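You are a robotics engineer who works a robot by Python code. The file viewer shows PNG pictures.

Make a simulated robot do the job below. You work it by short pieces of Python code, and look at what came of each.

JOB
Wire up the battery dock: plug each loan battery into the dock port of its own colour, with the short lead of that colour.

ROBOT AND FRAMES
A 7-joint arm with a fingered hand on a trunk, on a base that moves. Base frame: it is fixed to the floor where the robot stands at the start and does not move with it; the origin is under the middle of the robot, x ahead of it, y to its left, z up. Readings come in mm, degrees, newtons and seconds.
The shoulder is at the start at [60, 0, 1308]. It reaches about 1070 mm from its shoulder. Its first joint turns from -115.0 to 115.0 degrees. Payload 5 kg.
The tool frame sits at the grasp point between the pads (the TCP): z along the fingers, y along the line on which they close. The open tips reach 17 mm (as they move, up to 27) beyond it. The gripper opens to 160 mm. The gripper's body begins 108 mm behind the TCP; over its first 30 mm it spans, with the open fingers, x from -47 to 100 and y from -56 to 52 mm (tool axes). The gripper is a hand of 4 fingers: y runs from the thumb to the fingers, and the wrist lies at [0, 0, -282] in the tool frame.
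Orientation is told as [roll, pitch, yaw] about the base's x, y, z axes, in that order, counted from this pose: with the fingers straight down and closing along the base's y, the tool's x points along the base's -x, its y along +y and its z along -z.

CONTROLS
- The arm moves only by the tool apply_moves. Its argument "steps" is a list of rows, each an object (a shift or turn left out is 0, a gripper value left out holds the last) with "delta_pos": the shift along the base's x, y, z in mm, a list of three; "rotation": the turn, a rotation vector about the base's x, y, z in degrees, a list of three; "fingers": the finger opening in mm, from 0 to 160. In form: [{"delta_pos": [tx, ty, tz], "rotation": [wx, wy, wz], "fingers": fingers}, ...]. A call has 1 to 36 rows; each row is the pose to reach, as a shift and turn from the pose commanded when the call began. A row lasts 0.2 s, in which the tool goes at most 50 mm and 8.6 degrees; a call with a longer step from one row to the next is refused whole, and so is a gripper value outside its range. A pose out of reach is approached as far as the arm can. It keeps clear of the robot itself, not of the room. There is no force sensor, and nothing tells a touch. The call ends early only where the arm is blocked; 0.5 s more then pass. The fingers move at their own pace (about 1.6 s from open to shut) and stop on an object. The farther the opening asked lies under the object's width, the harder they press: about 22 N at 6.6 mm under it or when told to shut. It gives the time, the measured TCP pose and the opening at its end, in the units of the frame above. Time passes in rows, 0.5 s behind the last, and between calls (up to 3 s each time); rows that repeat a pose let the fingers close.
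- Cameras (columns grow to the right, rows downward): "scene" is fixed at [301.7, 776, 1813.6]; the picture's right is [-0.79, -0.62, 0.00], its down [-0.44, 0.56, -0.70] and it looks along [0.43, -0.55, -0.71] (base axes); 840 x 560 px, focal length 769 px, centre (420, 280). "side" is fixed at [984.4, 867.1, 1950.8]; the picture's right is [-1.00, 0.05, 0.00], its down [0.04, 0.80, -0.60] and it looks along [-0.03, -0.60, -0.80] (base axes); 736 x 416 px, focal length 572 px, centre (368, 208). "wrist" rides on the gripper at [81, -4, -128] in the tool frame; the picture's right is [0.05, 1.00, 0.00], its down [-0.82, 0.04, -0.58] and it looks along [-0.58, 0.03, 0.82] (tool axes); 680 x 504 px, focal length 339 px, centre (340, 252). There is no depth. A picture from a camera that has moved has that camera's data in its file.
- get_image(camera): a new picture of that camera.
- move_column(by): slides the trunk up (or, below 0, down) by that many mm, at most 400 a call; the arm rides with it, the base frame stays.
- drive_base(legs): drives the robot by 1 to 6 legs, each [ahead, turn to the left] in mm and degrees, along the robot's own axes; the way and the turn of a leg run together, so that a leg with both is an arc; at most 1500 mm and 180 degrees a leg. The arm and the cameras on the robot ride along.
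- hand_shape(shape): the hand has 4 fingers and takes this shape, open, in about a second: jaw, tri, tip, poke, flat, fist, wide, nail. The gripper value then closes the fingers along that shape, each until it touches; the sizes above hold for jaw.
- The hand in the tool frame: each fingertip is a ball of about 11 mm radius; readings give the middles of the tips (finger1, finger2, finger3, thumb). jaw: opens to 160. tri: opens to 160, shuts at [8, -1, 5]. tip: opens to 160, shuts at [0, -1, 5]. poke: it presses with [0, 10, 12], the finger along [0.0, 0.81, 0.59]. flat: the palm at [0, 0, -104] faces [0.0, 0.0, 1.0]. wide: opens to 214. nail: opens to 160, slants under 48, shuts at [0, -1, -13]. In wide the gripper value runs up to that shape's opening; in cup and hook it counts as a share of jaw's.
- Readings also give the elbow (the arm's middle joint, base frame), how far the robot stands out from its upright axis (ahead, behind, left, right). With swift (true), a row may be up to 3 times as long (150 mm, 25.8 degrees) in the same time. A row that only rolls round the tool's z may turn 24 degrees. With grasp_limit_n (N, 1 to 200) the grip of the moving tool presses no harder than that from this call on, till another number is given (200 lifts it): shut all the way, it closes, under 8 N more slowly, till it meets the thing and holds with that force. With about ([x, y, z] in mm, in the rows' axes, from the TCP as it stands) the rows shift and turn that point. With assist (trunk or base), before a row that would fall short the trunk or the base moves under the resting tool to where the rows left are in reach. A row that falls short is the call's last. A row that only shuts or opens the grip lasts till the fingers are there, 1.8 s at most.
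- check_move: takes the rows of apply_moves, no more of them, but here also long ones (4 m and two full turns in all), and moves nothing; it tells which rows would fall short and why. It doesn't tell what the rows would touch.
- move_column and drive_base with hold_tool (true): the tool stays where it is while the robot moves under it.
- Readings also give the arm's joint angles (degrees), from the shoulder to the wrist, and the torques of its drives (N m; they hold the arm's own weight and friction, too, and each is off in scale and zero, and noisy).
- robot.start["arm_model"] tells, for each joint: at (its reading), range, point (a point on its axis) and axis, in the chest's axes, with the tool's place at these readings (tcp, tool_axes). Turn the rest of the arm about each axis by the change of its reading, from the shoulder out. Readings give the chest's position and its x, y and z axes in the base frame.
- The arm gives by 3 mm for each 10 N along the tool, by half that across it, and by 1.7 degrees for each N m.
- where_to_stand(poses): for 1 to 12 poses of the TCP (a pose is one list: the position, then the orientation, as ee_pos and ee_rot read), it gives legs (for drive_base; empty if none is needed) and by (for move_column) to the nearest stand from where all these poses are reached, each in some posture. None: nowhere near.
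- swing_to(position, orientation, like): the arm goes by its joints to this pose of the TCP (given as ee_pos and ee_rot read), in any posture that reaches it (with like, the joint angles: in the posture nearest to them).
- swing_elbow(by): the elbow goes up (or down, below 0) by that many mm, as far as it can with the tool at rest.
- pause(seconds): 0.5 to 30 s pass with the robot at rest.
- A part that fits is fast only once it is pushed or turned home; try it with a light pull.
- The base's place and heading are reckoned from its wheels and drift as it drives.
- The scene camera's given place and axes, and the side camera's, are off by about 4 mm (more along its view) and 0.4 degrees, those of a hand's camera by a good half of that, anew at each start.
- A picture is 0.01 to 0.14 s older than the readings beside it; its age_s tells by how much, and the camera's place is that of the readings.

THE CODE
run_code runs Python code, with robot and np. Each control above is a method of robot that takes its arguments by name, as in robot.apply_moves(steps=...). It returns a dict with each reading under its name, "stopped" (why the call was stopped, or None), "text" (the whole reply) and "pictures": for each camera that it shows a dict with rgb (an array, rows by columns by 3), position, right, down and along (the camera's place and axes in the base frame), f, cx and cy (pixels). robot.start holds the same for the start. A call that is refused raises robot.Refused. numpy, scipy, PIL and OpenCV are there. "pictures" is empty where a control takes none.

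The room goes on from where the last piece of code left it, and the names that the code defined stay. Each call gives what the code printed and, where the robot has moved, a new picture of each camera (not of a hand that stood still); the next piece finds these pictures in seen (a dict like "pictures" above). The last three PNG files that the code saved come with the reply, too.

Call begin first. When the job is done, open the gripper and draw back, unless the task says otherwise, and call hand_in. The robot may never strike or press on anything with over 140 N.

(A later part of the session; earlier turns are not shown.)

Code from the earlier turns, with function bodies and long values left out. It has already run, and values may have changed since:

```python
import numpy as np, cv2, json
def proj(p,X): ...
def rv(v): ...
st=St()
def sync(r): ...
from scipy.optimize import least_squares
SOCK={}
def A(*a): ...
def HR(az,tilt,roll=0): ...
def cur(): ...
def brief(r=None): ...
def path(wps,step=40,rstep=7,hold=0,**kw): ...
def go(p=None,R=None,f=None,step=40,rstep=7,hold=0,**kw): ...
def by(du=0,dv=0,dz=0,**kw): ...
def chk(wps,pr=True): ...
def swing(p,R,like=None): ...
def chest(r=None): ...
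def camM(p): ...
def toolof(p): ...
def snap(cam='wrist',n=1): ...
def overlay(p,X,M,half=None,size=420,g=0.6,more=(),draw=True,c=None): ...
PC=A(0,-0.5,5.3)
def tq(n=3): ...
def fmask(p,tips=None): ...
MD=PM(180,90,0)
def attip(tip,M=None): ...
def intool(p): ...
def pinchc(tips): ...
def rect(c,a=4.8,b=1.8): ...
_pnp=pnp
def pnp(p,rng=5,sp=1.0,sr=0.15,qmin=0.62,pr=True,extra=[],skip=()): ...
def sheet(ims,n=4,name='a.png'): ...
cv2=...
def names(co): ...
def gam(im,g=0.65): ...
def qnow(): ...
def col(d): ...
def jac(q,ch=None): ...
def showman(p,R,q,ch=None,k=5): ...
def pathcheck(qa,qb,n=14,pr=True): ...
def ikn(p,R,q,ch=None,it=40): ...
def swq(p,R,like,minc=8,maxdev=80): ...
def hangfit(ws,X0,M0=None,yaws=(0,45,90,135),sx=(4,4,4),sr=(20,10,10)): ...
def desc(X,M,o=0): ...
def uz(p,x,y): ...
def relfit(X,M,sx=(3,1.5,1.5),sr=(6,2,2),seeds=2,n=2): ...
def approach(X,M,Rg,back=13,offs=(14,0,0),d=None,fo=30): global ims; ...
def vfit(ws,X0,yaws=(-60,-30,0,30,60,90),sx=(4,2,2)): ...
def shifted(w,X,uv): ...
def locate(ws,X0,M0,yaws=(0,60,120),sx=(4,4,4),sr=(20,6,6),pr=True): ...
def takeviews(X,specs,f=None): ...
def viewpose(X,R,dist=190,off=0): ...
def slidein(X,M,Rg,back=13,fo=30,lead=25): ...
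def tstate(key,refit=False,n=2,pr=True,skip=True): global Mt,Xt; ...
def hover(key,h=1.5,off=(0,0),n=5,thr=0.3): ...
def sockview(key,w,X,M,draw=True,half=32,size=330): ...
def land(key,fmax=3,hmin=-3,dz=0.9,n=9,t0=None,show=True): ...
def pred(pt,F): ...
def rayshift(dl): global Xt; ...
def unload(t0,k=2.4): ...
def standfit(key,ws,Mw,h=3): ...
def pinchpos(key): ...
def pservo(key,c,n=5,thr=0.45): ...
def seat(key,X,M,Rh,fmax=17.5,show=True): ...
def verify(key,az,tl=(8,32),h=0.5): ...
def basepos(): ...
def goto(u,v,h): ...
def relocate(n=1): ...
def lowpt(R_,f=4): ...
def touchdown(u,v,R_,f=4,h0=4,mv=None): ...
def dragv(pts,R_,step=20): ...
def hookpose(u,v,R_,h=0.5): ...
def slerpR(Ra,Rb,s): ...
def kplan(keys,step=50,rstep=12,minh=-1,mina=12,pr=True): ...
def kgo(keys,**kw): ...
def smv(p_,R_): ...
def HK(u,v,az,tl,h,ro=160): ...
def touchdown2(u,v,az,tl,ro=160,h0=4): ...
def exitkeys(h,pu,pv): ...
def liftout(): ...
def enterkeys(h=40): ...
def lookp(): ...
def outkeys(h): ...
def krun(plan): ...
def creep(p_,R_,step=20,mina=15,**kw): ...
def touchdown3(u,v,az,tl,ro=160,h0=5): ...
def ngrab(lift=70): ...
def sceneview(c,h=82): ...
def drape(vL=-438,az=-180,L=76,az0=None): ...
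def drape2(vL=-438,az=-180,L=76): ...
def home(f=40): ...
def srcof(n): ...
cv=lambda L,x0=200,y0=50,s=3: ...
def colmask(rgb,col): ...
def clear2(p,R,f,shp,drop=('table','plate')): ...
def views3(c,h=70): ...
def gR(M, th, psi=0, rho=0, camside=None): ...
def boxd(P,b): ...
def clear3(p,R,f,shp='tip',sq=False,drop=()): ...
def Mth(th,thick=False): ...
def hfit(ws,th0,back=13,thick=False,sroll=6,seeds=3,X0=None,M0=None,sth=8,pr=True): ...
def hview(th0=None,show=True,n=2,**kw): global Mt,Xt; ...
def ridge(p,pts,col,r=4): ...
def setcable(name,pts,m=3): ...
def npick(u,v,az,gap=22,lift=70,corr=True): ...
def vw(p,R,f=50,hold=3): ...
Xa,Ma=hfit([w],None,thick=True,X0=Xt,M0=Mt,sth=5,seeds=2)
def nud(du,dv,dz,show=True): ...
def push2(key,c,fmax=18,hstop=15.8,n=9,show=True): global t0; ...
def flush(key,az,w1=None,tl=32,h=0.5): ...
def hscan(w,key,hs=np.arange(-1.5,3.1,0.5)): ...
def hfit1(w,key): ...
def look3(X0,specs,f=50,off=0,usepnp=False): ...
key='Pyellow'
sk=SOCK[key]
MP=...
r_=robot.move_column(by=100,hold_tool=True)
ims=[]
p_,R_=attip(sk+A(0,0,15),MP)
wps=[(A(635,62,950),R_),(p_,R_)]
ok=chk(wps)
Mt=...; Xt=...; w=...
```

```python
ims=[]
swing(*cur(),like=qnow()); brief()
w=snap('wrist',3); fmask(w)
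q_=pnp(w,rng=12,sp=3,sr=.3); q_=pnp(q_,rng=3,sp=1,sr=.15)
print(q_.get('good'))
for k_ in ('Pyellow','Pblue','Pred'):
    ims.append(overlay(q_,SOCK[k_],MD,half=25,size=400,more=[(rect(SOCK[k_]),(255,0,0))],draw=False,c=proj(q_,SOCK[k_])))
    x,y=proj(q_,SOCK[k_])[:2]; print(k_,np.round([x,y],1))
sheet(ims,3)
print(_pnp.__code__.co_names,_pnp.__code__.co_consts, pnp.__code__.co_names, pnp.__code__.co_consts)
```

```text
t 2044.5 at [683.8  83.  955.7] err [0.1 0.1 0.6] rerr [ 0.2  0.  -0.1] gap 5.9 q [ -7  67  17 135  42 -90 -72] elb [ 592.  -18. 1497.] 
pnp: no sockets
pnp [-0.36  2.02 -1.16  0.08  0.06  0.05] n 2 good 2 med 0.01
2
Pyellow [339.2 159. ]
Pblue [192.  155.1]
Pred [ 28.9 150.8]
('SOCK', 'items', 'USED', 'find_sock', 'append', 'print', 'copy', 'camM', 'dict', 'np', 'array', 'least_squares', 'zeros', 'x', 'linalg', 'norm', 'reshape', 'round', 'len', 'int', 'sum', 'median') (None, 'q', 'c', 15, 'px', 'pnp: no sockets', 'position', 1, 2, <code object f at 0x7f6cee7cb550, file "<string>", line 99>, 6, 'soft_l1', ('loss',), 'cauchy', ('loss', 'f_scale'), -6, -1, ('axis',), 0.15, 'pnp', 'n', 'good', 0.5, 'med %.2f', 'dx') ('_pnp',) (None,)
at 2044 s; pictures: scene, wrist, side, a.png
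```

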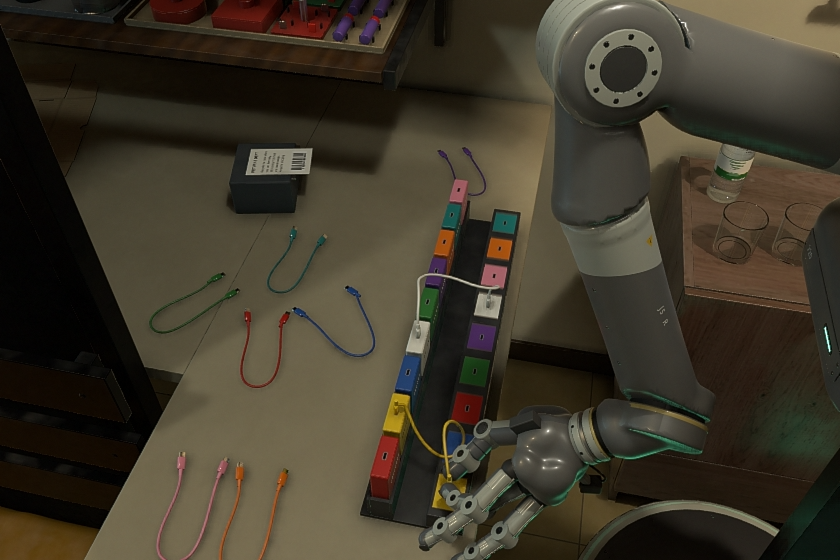

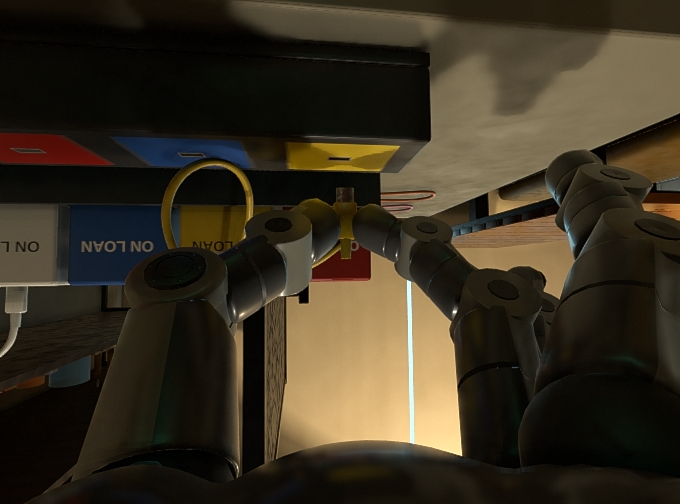

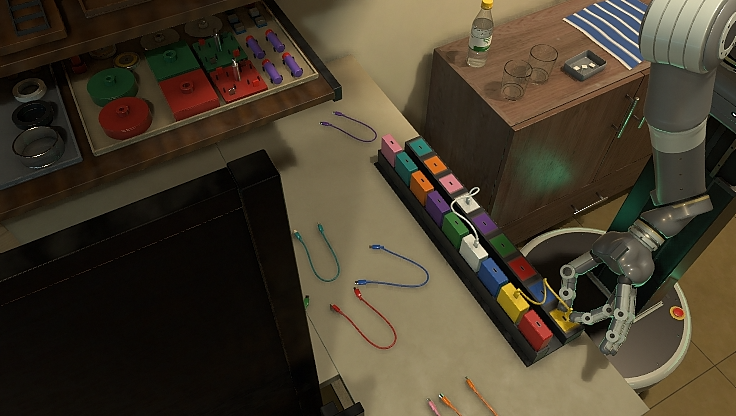

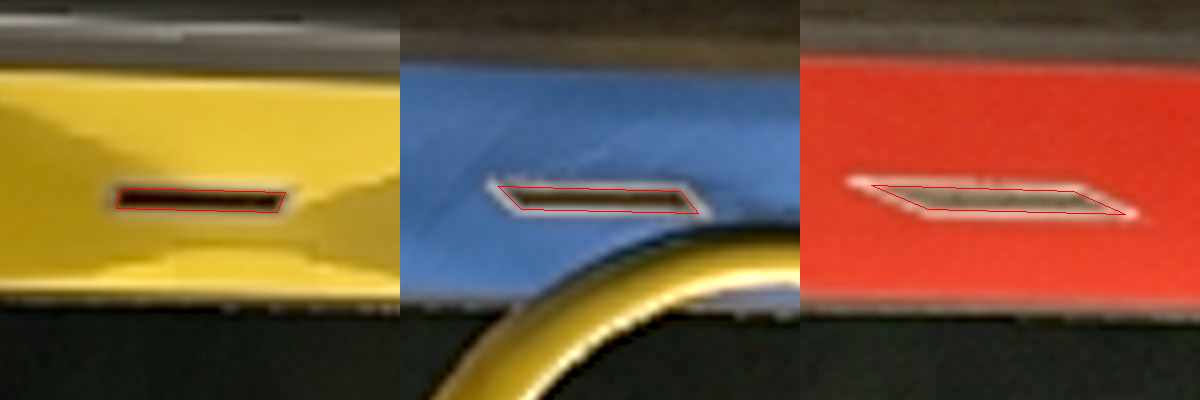

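```python
ims=[]
Xt,Mt=hfit([w],53,back=12,sroll=5,sth=2.0,seeds=3,X0=pinchc(w['tips'])*A(1,1,0.5)+A(0,0,2.4)+Mth(53)[:,0]*12,M0=Mth(53))
p_,R_=attip(sk+A(0,-2,9),MP); go(p_,R_,hold=3,tol=-3)
for i in range(4):
    w,Xa,Ma,tip=tstate(key,skip=False)
    e=A(0,0,3)-tip
    if np.hypot(*e[:2])<0.3 and abs(e[2])<0.8: break
    p_,R_=cur(); path([(p_+e+A(0,0,2.5),R_),(p_+e,R_)],hold=1,tol=-10)
ims+= [sockview(key,w,Xa,Ma,True,size=500,half=25),sockview(key,w,Xa,Ma,False,size=500,half=25)]
sheet(ims,2)
```

```text
hfit 0.531 th 51.8 side -2.9 roll -1.1 pinch in plug [-12.2   1.4  -0.1] tip [15.4 -1.  16.8]
  hfit 0.531 th 51.7 side -2.9 roll -1.0 pinch in plug [-12.1   1.4  -0. ] tip [15.3 -1.  16.8]
  hfit 0.531 th 51.9 side -2.9 roll -1.0 pinch in plug [-12.2   1.4  -0.2] tip [15.3 -1.  16.9]
  tip [-2.13  0.78  7.87]  lean [0.2 0.1] yaw 0.3 pinch h 27.1 n 2
Traceback (most recent call last):
  File "code293", line 5, in <module>
    w,Xa,Ma,tip=tstate(key,skip=False)
                ~~~~~~^^^^^^^^^^^^^^^^
  File "code126", line 10, in tstate
    if pr: print('  tip',np.round(tip,2),desc(X,M).split(']',1)[1],'pinch h %.1f'%((tp+tR@PC)[2]-SOCK[key][2]),'n',len(w['good']) if hasattr(w['good'],'__len__') else w['good'])
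                                                                                                                                             ~^^^^^^^^
KeyError: 'good'
at 2046 s; pictures: scene, wrist, side
```

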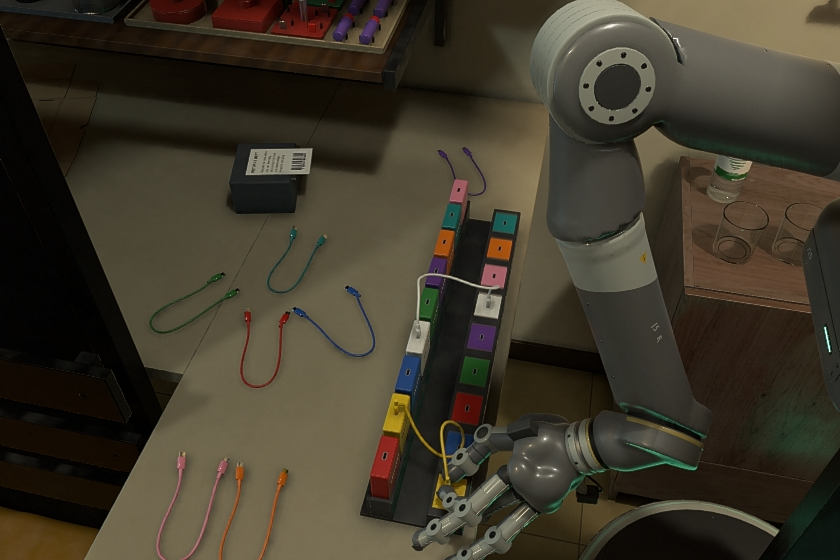

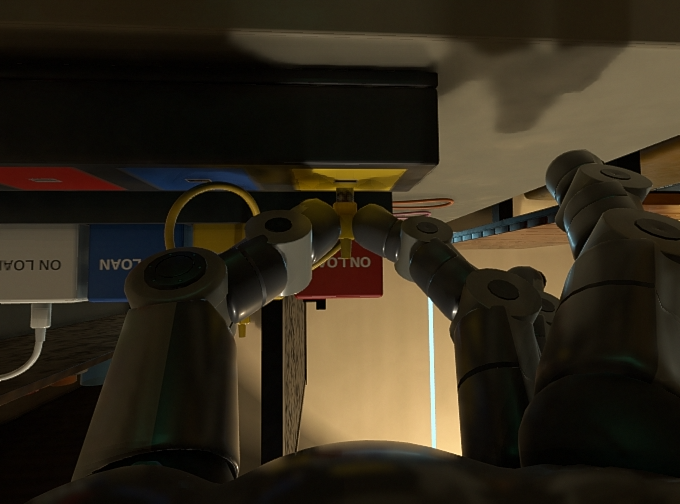

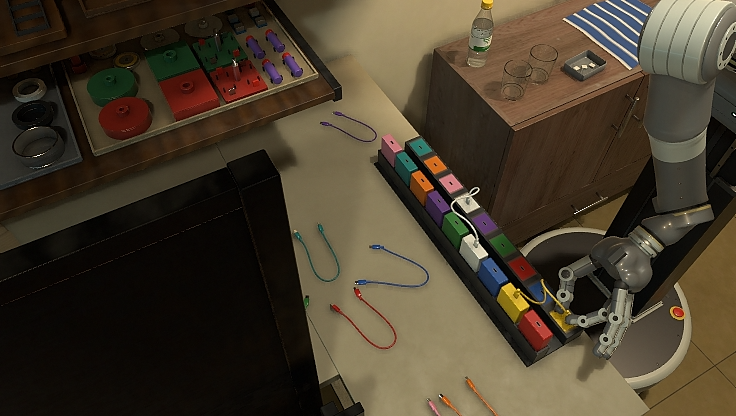

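```python
def projN(p,P):
    d=np.asarray(P,float)-p['position']; z=d@p['along']; return np.stack([p['cx']+p['f']*(d@p['right'])/z,p['cy']+p['f']*(d@p['down'])/z],-1)
print(proj(q_,sk),projN(q_,sk))
def align(w,ref,pts,hw=(22,7),rng=6,s=4,sp=2.0,sr=0.12,pr=False,qmin=0.6):
    obs=[]
    g=cv2.cvtColor(np.asarray(w['rgb']).astype(np.float32),cv2.COLOR_RGB2GRAY); gr=cv2.cvtColor(np.asarray(ref['rgb']).astype(np.float32),cv2.COLOR_RGB2GRAY)
    for P in pts:
        c=projN(w,P)
        if not(hw[0]+2<c[0]<680-hw[0]-2): continue
        xs=c[0]+np.arange(-hw[0]*s,hw[0]*s+1)/s; ys=c[1]+np.arange(-hw[1]*s,hw[1]*s+1)/s
        XX,YY=np.meshgrid(xs,ys); D_=w['along']+((XX-w['cx'])/w['f'])[...,None]*w['right']+((YY-w['cy'])/w['f'])[...,None]*w['down']
        t=(P[2]-w['position'][2])/D_[...,2]; Q=w['position']+D_*t[...,None]; uv=projN(ref,Q).astype(np.float32)
        T=cv2.remap(gr,uv[...,0],uv[...,1],cv2.INTER_CUBIC,borderMode=cv2.BORDER_REPLICATE)
        xs=c[0]+np.arange(-(hw[0]+rng)*s,(hw[0]+rng)*s+1)/s; ys=c[1]+np.arange(-(hw[1]+rng)*s,(hw[1]+rng)*s+1)/s
        XX,YY=np.meshgrid(xs,ys); I=cv2.remap(g,XX.astype(np.float32),YY.astype(np.float32),cv2.INTER_CUBIC,borderMode=cv2.BORDER_REPLICATE)
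        m=cv2.matchTemplate(I,T,cv2.TM_CCOEFF_NORMED); j,i=np.unravel_index(m.argmax(),m.shape)
        dx=A(i/s-rng,j/s-rng)
        if pr: print('  ',np.round(c,1),dx,round(float(m.max()),2))
        if m.max()>qmin: obs.append((P,c+dx))
    if not obs: return w
    M0=camM(w)
    def mk(x):
        q=dict(w); Rr=rv(x[3:]); q['position']=w['position']+x[:3]
        for k in ('right','down','along'): q[k]=Rr@w[k]
        return q
    def ff(x):
        q=mk(x); return np.r_[np.concatenate([(projN(q,P)-c)/0.25 for P,c in obs]),x[:3]/sp,x[3:]/sr]
    x=least_squares(ff,np.zeros(6),loss='soft_l1').x; q=mk(x); q['good']=len(obs); q['dx']=x
    if pr: print('align',np.round(x,2))
    return q
REF=q_
w=snap('wrist',3); wa=align(w,REF,[SOCK[k] for k in ('Pyellow','Pblue','Pred')],hw=(20,4),pr=True)
tp,tR=toolof(wa); Xa,Ma=tp+tR@Xt,tR@Mt; print(Xa+7.3*Ma[:,0]-sk)
ims=[sockview(key,wa,Xa,Ma,True,size=500,half=25),sockview(key,wa,Xa,Ma,False,size=500,half=25)]
for k_ in ('Pblue','Pred'):
    ims.append(overlay(wa,SOCK[k_],MD,half=25,size=500,more=[(rect(SOCK[k_]),(255,0,0))],draw=False,c=proj(wa,SOCK[k_])))
sheet(ims,2)
```

```text
[339.23 158.97] [339.23 158.97]
   [347.5 176.1] [-6.  5.] 0.65
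   [199.9 175.5] [-6.  5.] 0.64
   [ 44.9 175. ] [0.5  5.25] 0.76
align [-3.49  2.78 -1.32 -0.01  0.02 -0.06]
[-2.17  1.49  3.76]
at 2046 s; pictures: a.png
```

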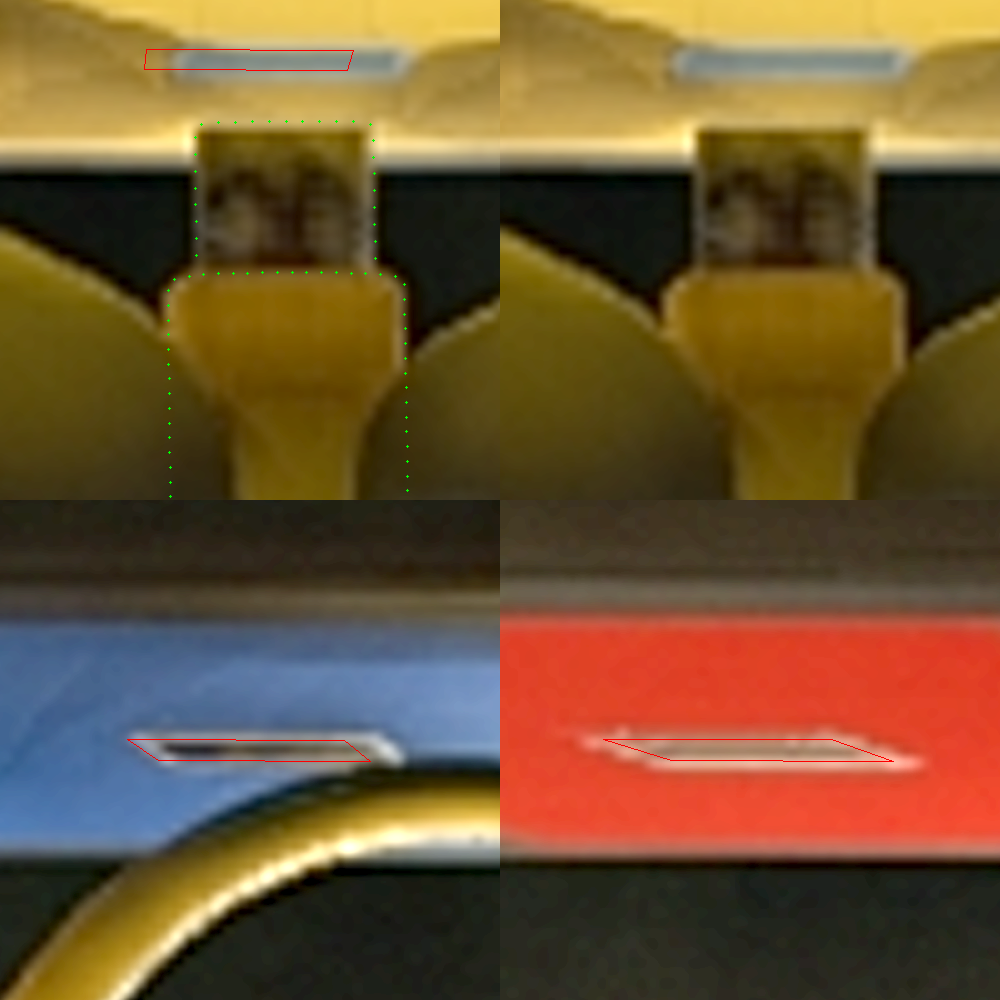

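```python
def sockcen(w,P,it=3):
    im=np.asarray(w['rgb']).astype(np.float32); c=projN(w,P); cor=projN(w,np.array([P+A(a,b,0) for a in(-3.2,3.2) for b in(-7.5,7.5)]))-c
    H_=cv2.convexHull((cor*16).astype(np.int32))[:,0,:]/16.
    c0=c.copy()
    sat=(im.max(2)-im.min(2))/(im.max(2)+8)
    for k in range(it):
        x0,y0=int(c[0])-32,int(c[1])-16
        if x0<0 or y0<0 or x0+64>680 or y0+32>504: return None
        m=np.zeros((32,64),np.uint8); cv2.fillConvexPoly(m,((H_+c-A(x0,y0))*16).astype(np.int32),1,shift=4); m=cv2.dilate(m,np.ones((3,3),np.uint8))
        ring_=cv2.dilate(m,np.ones((3,7),np.uint8))-m; S_=sat[y0:y0+32,x0:x0+64]; st_=np.median(S_[ring_>0])
        wt=np.clip((1-S_/st_-0.15)/0.45,0,1)*m
        if wt.sum()<8: return None
        yy,xx=np.mgrid[y0:y0+32,x0:x0+64]; c=A((wt*xx).sum(),(wt*yy).sum())/wt.sum()
    return c
def solvecam(w,obs,sp=2.0,sr=0.1,x0=(0,0,0)):
    def mk(x):
        q=dict(w); Rr=rv(x[3:]); q['position']=w['position']+x[:3]
        for k in ('right','down','along'): q[k]=Rr@w[k]
        return q
    def ff(x):
        q=mk(x); return np.r_[np.concatenate([(projN(q,P)-c)/0.25 for P,c in obs]),(x[:3]-A(*x0))/sp,x[3:]/sr]
    x=least_squares(ff,np.r_[x0,0,0,0].astype(float),loss='soft_l1').x; q=mk(x); q['good']=len(obs); q['dx']=x; return q
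def shiftcam(w,d):
    q=dict(w); q['position']=w['position']+np.asarray(d); return q
def gpnp(w,keys_,d0,pr=True,sp=1.5):
    q=shiftcam(w,d0); obs=[]
    for k in keys_:
        c=sockcen(q,SOCK[k])
        if c is not None: obs.append((SOCK[k],c))
    q=solvecam(w,obs,x0=d0,sp=sp)
    if pr: print('gpnp',np.round(q['dx'],2),[np.round(c-projN(q,P),2).tolist() for P,c in obs])
    return q
for k_ in ('Pyellow','Pblue','Pred'): print(sockcen(REF,SOCK[k_]),projN(REF,SOCK[k_]))
D0=A(-0.4,2,-1.2)
wa=gpnp(w,('Pyellow','Pblue','Pred'),D0)
tp,tR=toolof(wa); Xa,Ma=tp+tR@Xt,tR@Mt; print(Xa+7.3*Ma[:,0]-sk)
ims=[sockview(key,wa,Xa,Ma,True,size=400,half=25)]
for k_ in ('Pblue','Pred'):
    ims.append(overlay(wa,SOCK[k_],MD,half=25,size=400,more=[(rect(SOCK[k_]),(255,0,0))],draw=False,c=proj(wa,SOCK[k_])))
sheet(ims,3)
```

```text
[340.8  158.31] [339.23 158.97]
[194.01 155.04] [191.99 155.09]
None [ 28.92 150.79]
gpnp [-1.48  0.75 -1.81 -0.    0.01  0.03] [[-0.15, 0.01], [1.56, 0.01], [-0.12, -0.01]]
[-0.18 -0.3   3.3 ]
at 2046 s; pictures: a.png
```

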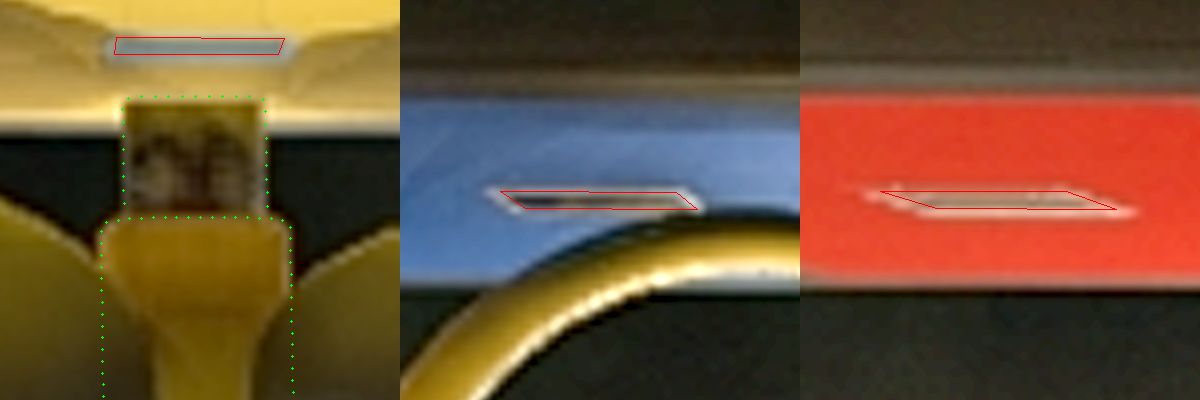

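```python
LOC=None
def loc(w,skip=()):
    if LOC is not None: return LOC(w,skip)
    q=pnp(w,skip=skip,pr=False)
    if 'good' not in q: q=dict(q); q['good']=0
    return q
def tstate(key,n=2,pr=True,skip=True):
    w=loc(snap('wrist',n),(key,) if skip else ())
    tp,tR=toolof(w); X=tp+tR@Xt; M=tR@Mt; tip=X+7.3*M[:,0]-SOCK[key]
    if pr: print('  tip',np.round(tip,2),desc(X,M).split(']',1)[1],'pinch h %.1f'%((tp+tR@PC)[2]-SOCK[key][2]),'n',w['good'])
    return w,X,M,tip
def pinchpos(key):
    w=loc(snap('wrist',2),(key,)); tp,tR=toolof(w); return w,tp+tR@PC-SOCK[key]
D0=wa['dx'][:3].copy()
def LOC(w,skip):
    q=shiftcam(w,D0); q['good']=0; return q
ims=[]
w,Xa,Ma,tip,F,t0=land(key,fmax=3,hmin=-2.5,n=8)
sheet(ims,4)
```

```text
F [-0.1  0.   0.2]  tip [-0.81  1.47  1.97]  lean [0.1 0. ] yaw 0.4 pinch h 21.1 n 0
F [ 0.   0.1 -0.3]  tip [-0.65 -0.21  1.99]  lean [-0.   0.1] yaw 0.3 pinch h 21.2 n 0
F [ 0.1 -0.2  1.7]  tip [ 0.12 -1.22  0.15]  lean [0.1 0. ] yaw 0.3 pinch h 19.3 n 0
F [ 0.  -0.2  3.4]  tip [-0.08 -1.21 -0.01]  lean [0.1 0. ] yaw 0.3 pinch h 19.2 n 0
at 2053 s; pictures: scene, wrist, side, a.png
```

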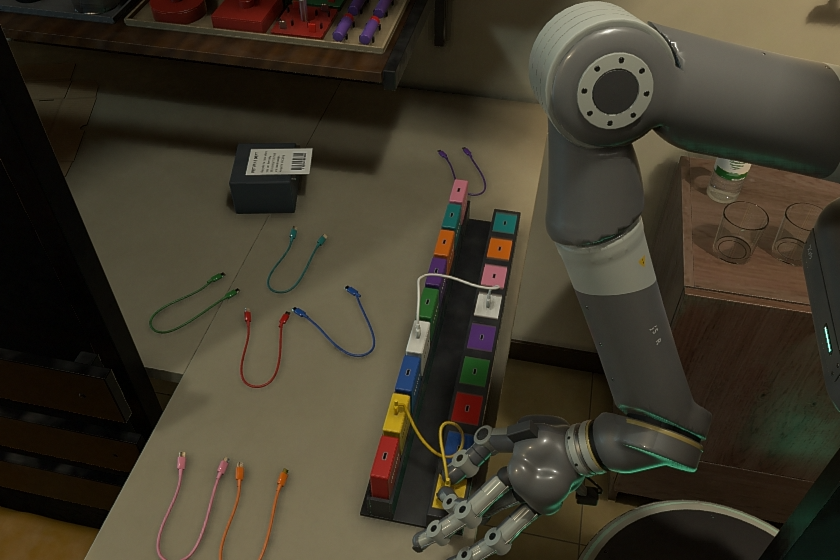

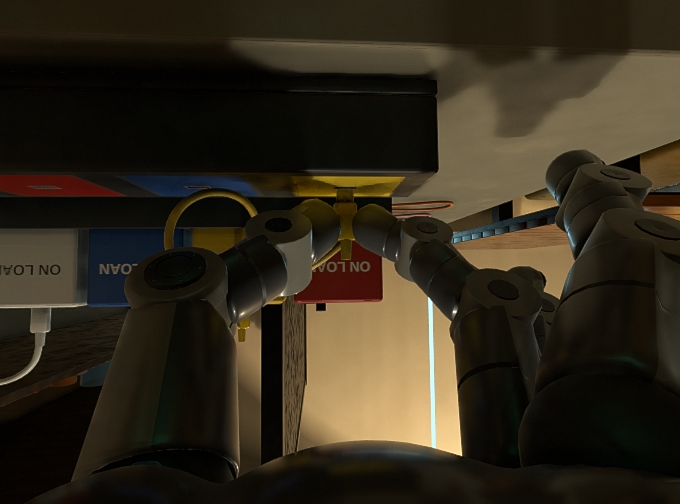

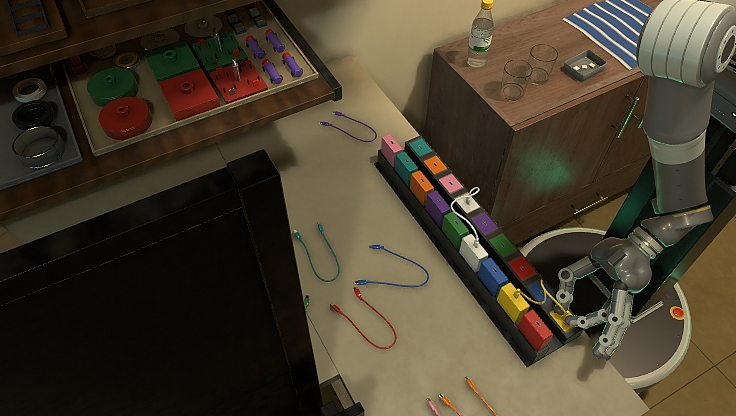

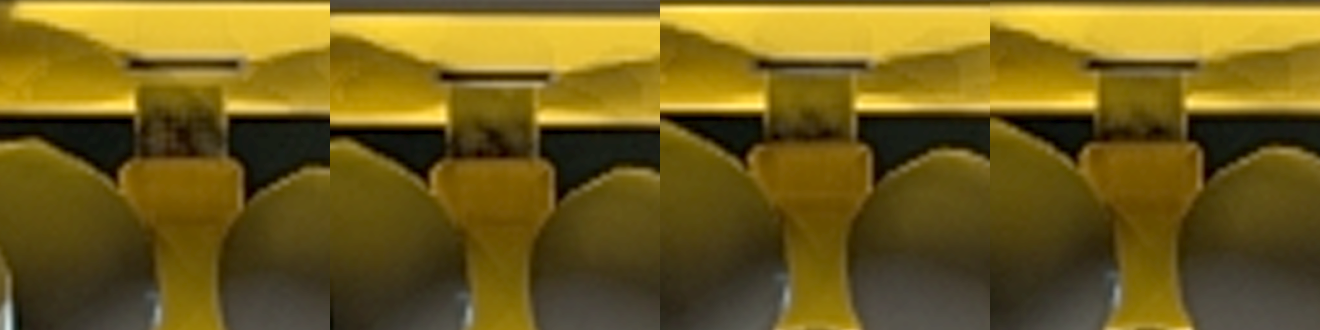

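```python
w=snap('wrist',4)
im=np.asarray(w['rgb']); 
a=cv2.resize(im[170:210,315:375],None,fx=16,fy=16,interpolation=cv2.INTER_CUBIC)
sheet([gam(a,0.8)],1)
print(np.round(im[182:196,340:350].mean(1)).astype(int))
wa=gpnp(w,('Pyellow','Pblue','Pred'),D0); tp,tR=toolof(wa); Xa,Ma=tp+tR@Xt,tR@Mt; print(Xa+7.3*Ma[:,0]-sk)
print(clear3(tp,tR,5), clear3(tp,tR,5,sq=True,drop=('bar',)))
```

```text
[[150 119  23]
 [148 117  22]
 [145 116  26]
 [142 116  42]
 [117  98  49]
 [ 34  23   0]
 [ 43  34  14]
 [ 65  55  27]
 [ 57  44   7]
 [ 59  45   2]
 [ 63  48   3]
 [ 65  49   3]
 [ 65  50   4]
 [ 60  46   2]]
gpnp [-0.98  1.19 -1.7  -0.01 -0.    0.07] [[-0.15, -0.03], [1.04, 0.11], [-0.14, -0.07]]
[ 0.42 -0.59  0.1 ]
(4.3, 'thnail', 'bar') (38.7, 'thnail', 'plate')
at 2053 s; pictures: a.png
```

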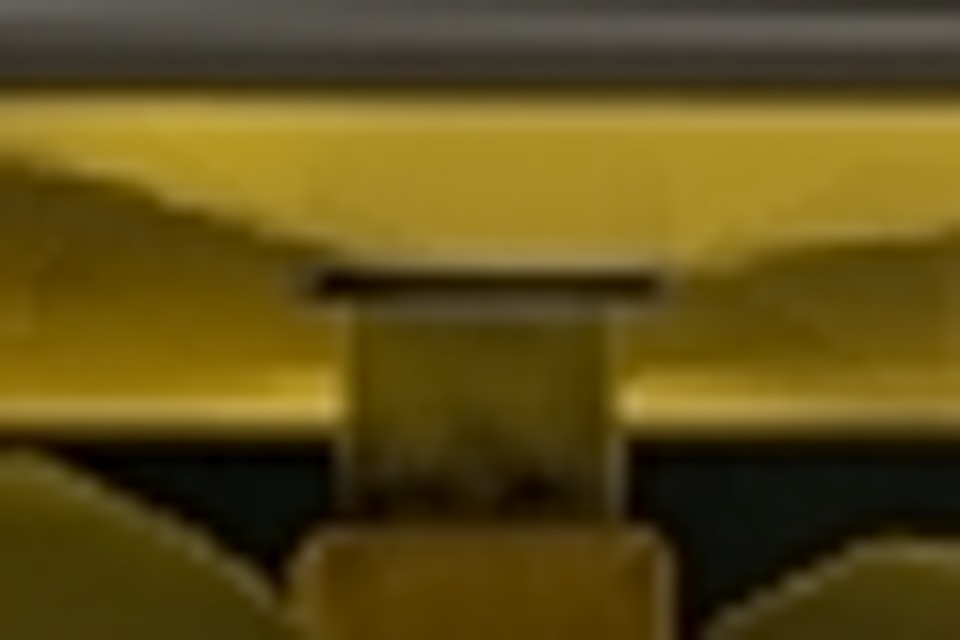

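```python
def LOC(w,skip):
    return gpnp(w,('Pblue','Pred'),D0,pr=False,sp=1.0)
def zoomtip(n=3):
    w=snap('wrist',n); ims.append(gam(cv2.resize(np.asarray(w['rgb'])[170:220,320:370],(400,400),interpolation=cv2.INTER_CUBIC),0.8)); return w
ims=[]
for cmd in [(-0.9,0,0),(-0.5,0,-0.8),(0,0,-1.0)]:
    F,tip=nud(*cmd,show=False); zoomtip()
sheet(ims,3)
```

```text
cmd -0.9 0 0 F [0.7 0.4 3.6]  tip [ 1.57 -1.74 -0.43]  lean [-0.1  0. ] yaw -0.1 pinch h 18.7 n 2
cmd -0.5 0 -0.8 F [0.5 0.4 3.6]  tip [ 1.83 -1.84 -0.47]  lean [-0.1  0. ] yaw -0.1 pinch h 18.7 n 2
cmd 0 0 -1.0 F [ 0.8 -0.   6.6]  tip [ 0.85 -1.4  -0.73]  lean [-0.2  0.1] yaw -0.1 pinch h 18.4 n 2
at 2058 s; pictures: scene, wrist, side, a.png
```

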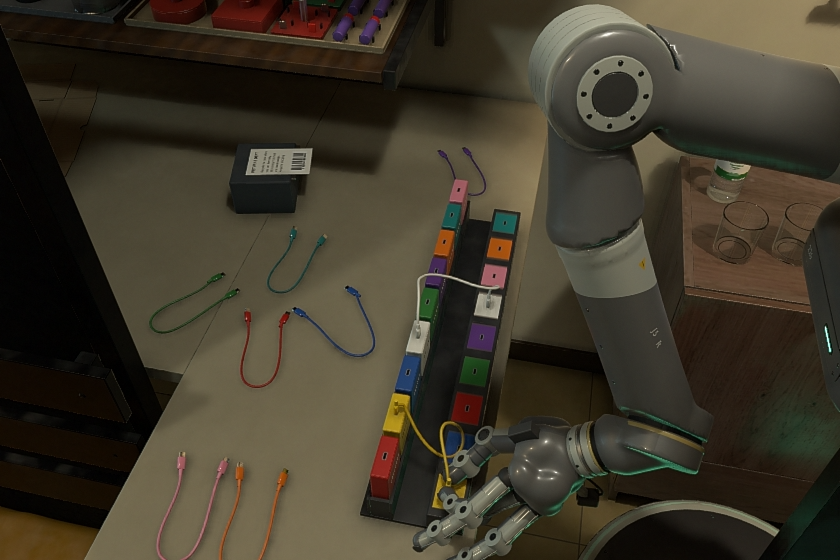

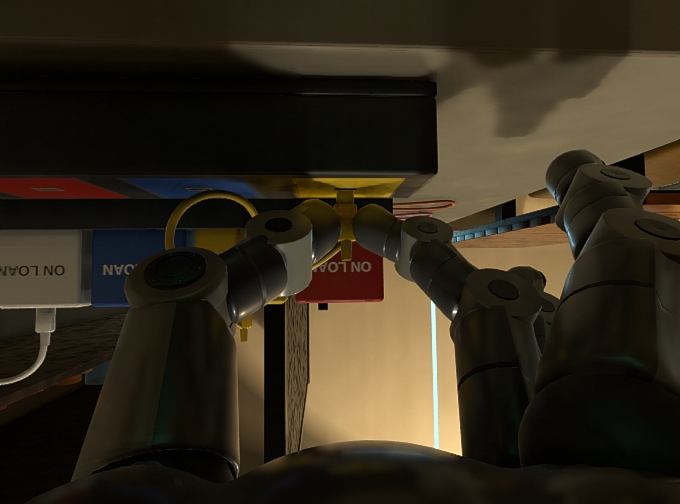

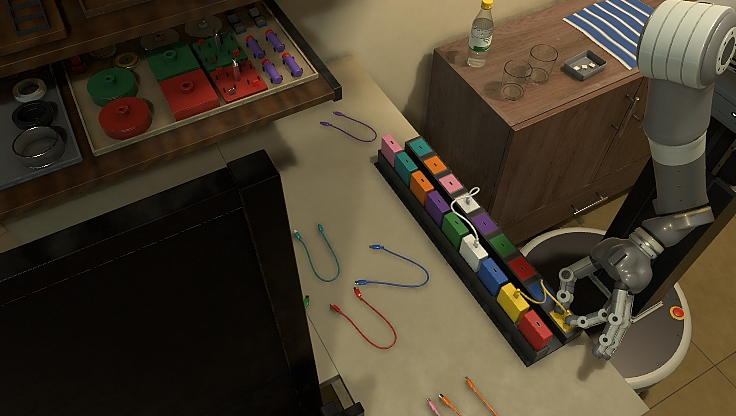

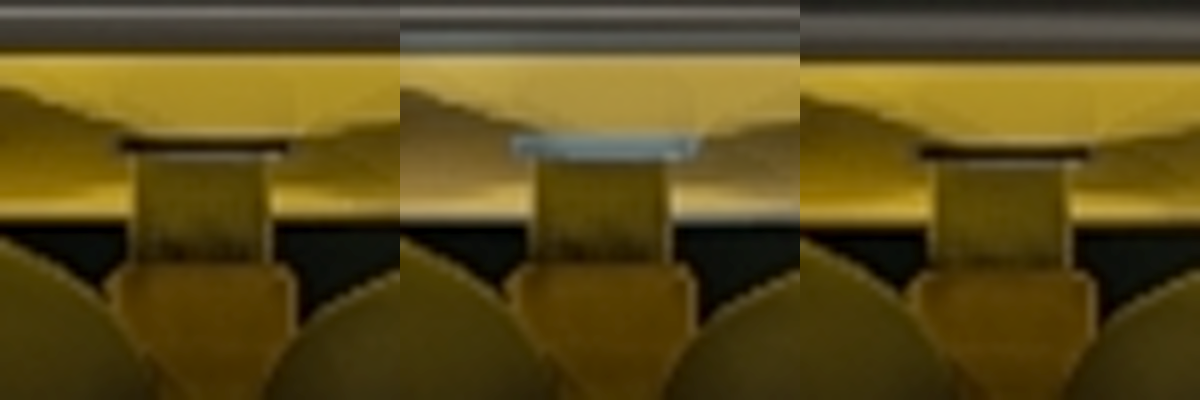

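```python
ims=[]
by(0,0,5.5,tol=-10,hold=2); zoomtip()
def LOC(w,skip):
    return gpnp(w,('Pyellow','Pred'),D0,pr=False,sp=1.0)
w,Xa,Ma,tip=tstate(key); fmask(w)
hfit([w],53,back=12,sroll=5,sth=2.0,seeds=2,X0=Xt,M0=Mt)
w,Xa,Ma,tip=hover(key,h=1.5,off=(-1.2,-0.5),n=4,thr=0.35); zoomtip()
t0=tq(3)
for i in range(4):
    F,tip=nud(0,0,-0.9,show=False); zoomtip()
    if F[2]>3: break
sheet(ims,3)
```

```text
tip [ 0.43 -0.97  2.77]  lean [-0. -0.] yaw -0.1 pinch h 21.9 n 2
  hfit 0.508 th 47.1 side -3.5 roll -2.3 pinch in plug [-12.1   1.1   0.2] tip [14.4 -1.  17.7]
  hfit 0.507 th 47.4 side -3.5 roll -0.7 pinch in plug [-12.1   1.1  -0. ] tip [14.4 -1.  17.8]
  tip [-0.66 -0.15  2.82]  lean [-0.  0.] yaw -0.1 pinch h 22.0 n 2
  tip [ 0.21 -0.95  1.3 ]  lean [0.  0.1] yaw -0.2 pinch h 20.5 n 2
  tip [-1.64 -1.12  1.72]  lean [ 0.  -0.1] yaw -0.2 pinch h 20.9 n 2
  tip [-0.89 -0.31  1.55]  lean [0. 0.] yaw -0.1 pinch h 20.7 n 2
cmd 0 0 -0.9 F [0.1 0.1 1.1]  tip [-3.88  1.27  0.91]  lean [0. 0.] yaw -0.1 pinch h 20.1 n 1
cmd 0 0 -0.9 F [ 0.  -0.2  2.3]  tip [-4.11  0.97  0.18]  lean [-0.  0.] yaw -0.1 pinch h 19.4 n 1
cmd 0 0 -0.9 F [-0.  -0.5  3. ]  tip [-3.5   1.05 -0.05]  lean [-0.  0.] yaw -0.1 pinch h 19.1 n 1
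cmd 0 0 -0.9 F [ 0.7 -0.8  5.4]  tip [-3.58  0.59 -0.79]  lean [-0.1  0.1] yaw -0.1 pinch h 18.4 n 1
at 2078 s; pictures: scene, wrist, side, a.png
```

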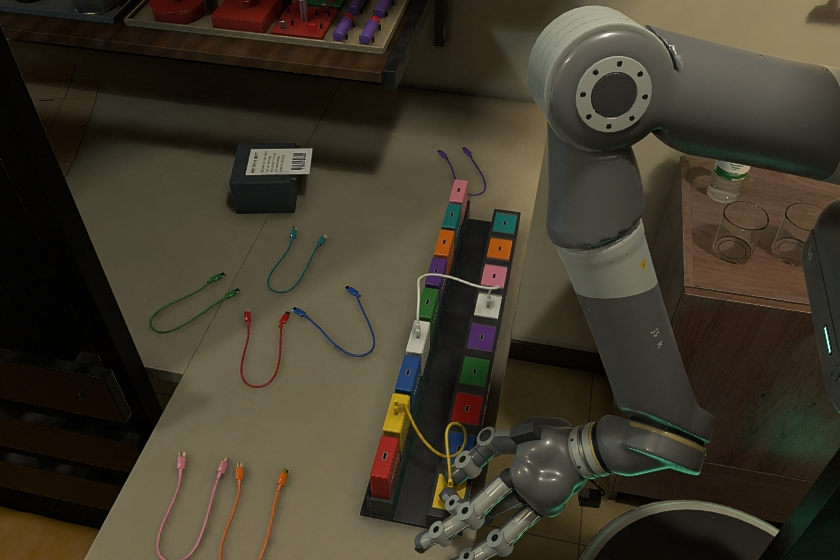

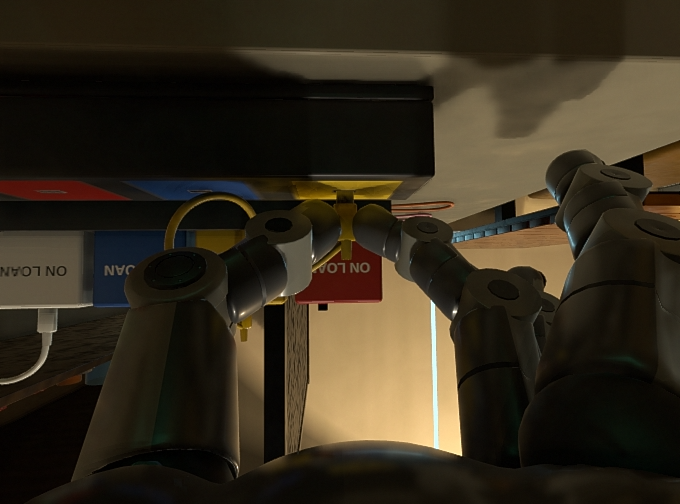

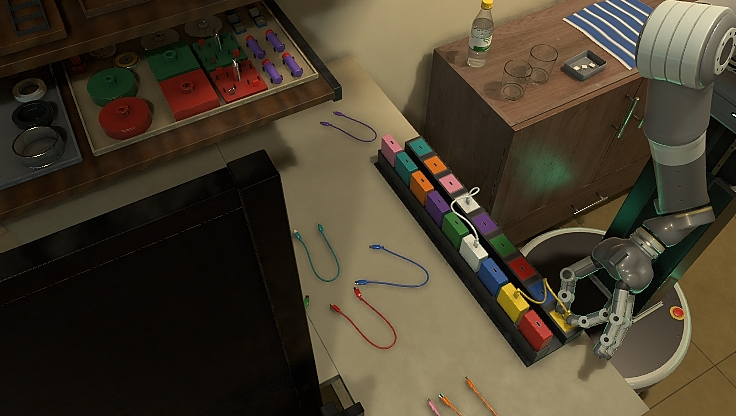

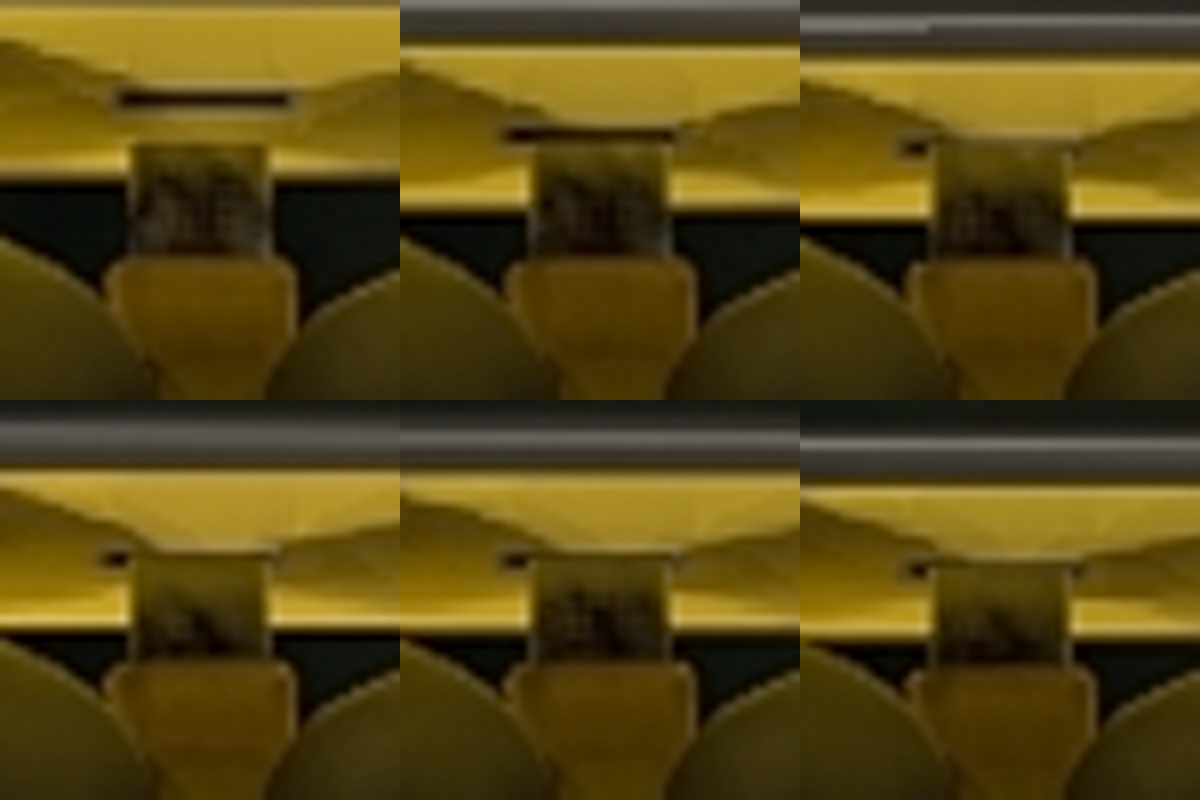

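```python
ims=[]
def LOC(w,skip):
    return gpnp(w,('Pblue','Pred'),D0,pr=False,sp=0.7)
for cmd in [(0,-0.7,-0.6),(0,0,-1.0),(0,0,-1.0)]:
    F,tip=nud(*cmd,show=False); zoomtip()
    if F[2]>11: break
sheet(ims,3)
```

```text
cmd 0 -0.7 -0.6 F [0.2 0.5 4.2]  tip [-1.52 -1.65 -1.2 ]  lean [-0.   0.1] yaw -0.1 pinch h 18.0 n 2
cmd 0 0 -1.0 F [0.4 0.  5.6]  tip [-1.24 -1.78 -2.02]  lean [-0.2  0. ] yaw -0.0 pinch h 17.2 n 2
cmd 0 0 -1.0 F [0.1 0.6 7.6]  tip [ 2.84 -4.82 -3.11]  lean [-0.2 -0.2] yaw -0.1 pinch h 16.1 n 2
at 2083 s; pictures: scene, wrist, side, a.png
```

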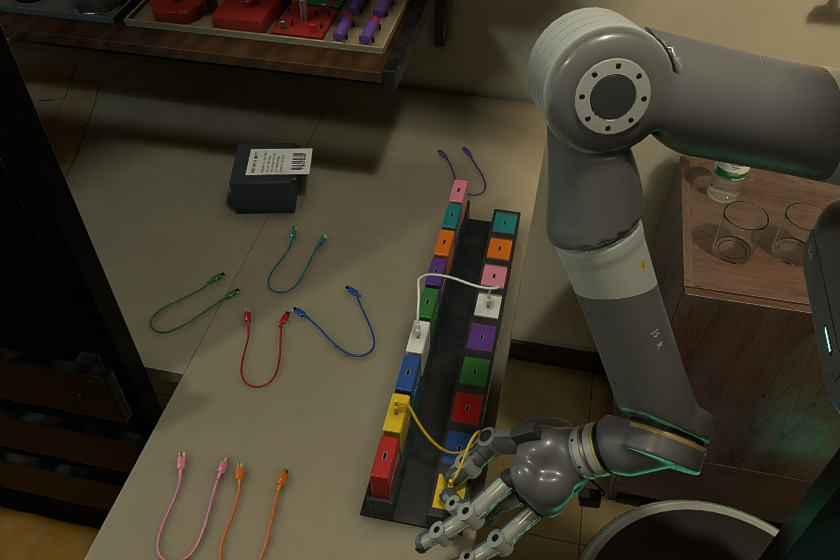

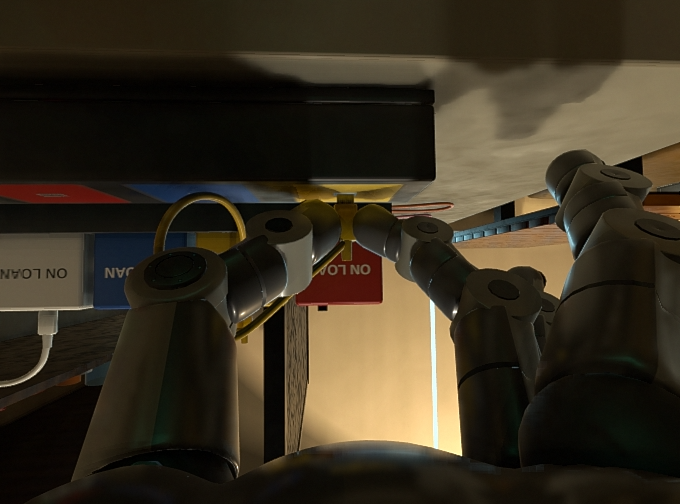

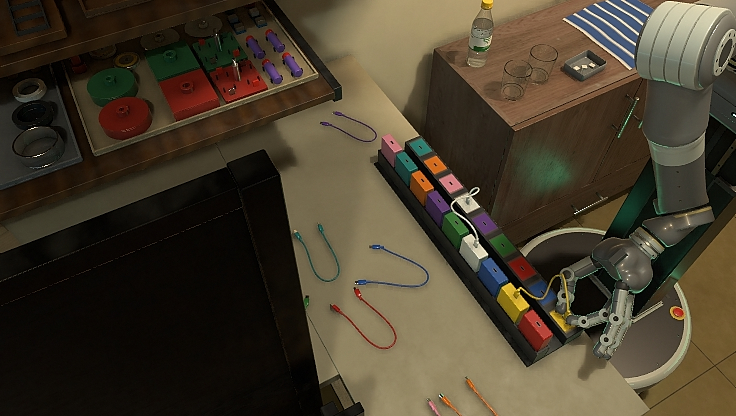

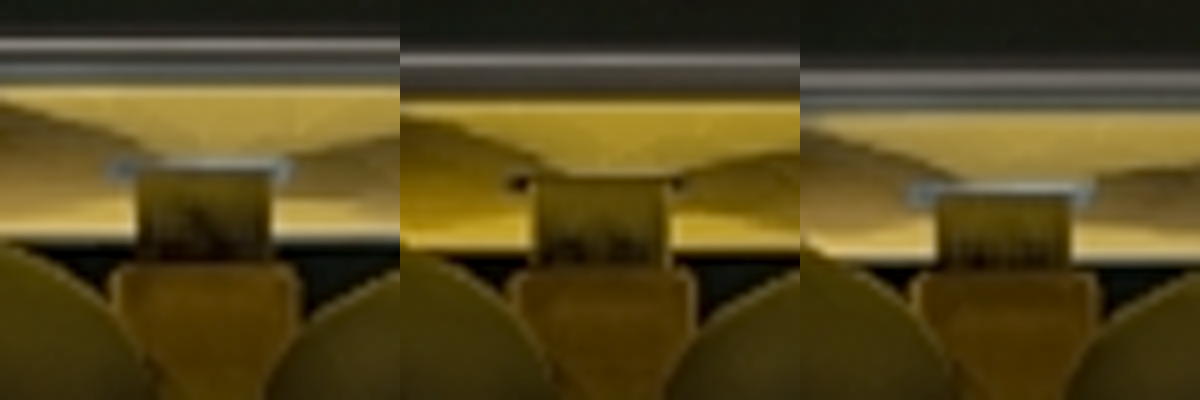

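```python
ims=[]
def LOC(w,skip):
    q=shiftcam(w,D0); q['good']=0; return q
for i in range(6):
    F,tip=nud(0,0,-1.1,show=False); zoomtip()
    if F[2]>15.5: break
sheet(ims,3)
```

```text
cmd 0 0 -1.1 F [0.1 0.7 8. ]  tip [-5.26 -0.91 -1.84]  lean [-0.2 -0.1] yaw -0.0 pinch h 17.3 n 0
cmd 0 0 -1.1 F [0.1 0.5 8.7]  tip [-3.68 -0.58 -2.22]  lean [-0.2  0. ] yaw 0.1 pinch h 17.0 n 0
cmd 0 0 -1.1 F [-0.1  0.2 11.8]  tip [-3.94  0.29 -3.24]  lean [-0.4  0. ] yaw 0.0 pinch h 15.9 n 0
cmd 0 0 -1.1 F [-0.9 -0.1 13.9]  tip [-3.79  0.19 -3.38]  lean [-0.4  0.1] yaw -0.0 pinch h 15.8 n 0
cmd 0 0 -1.1 F [-0.2 -0.  16.6]  tip [-3.92 -0.65 -3.01]  lean [-0.6  0.1] yaw 0.0 pinch h 16.2 n 0
at 2092 s; pictures: scene, wrist, side, a.png
```

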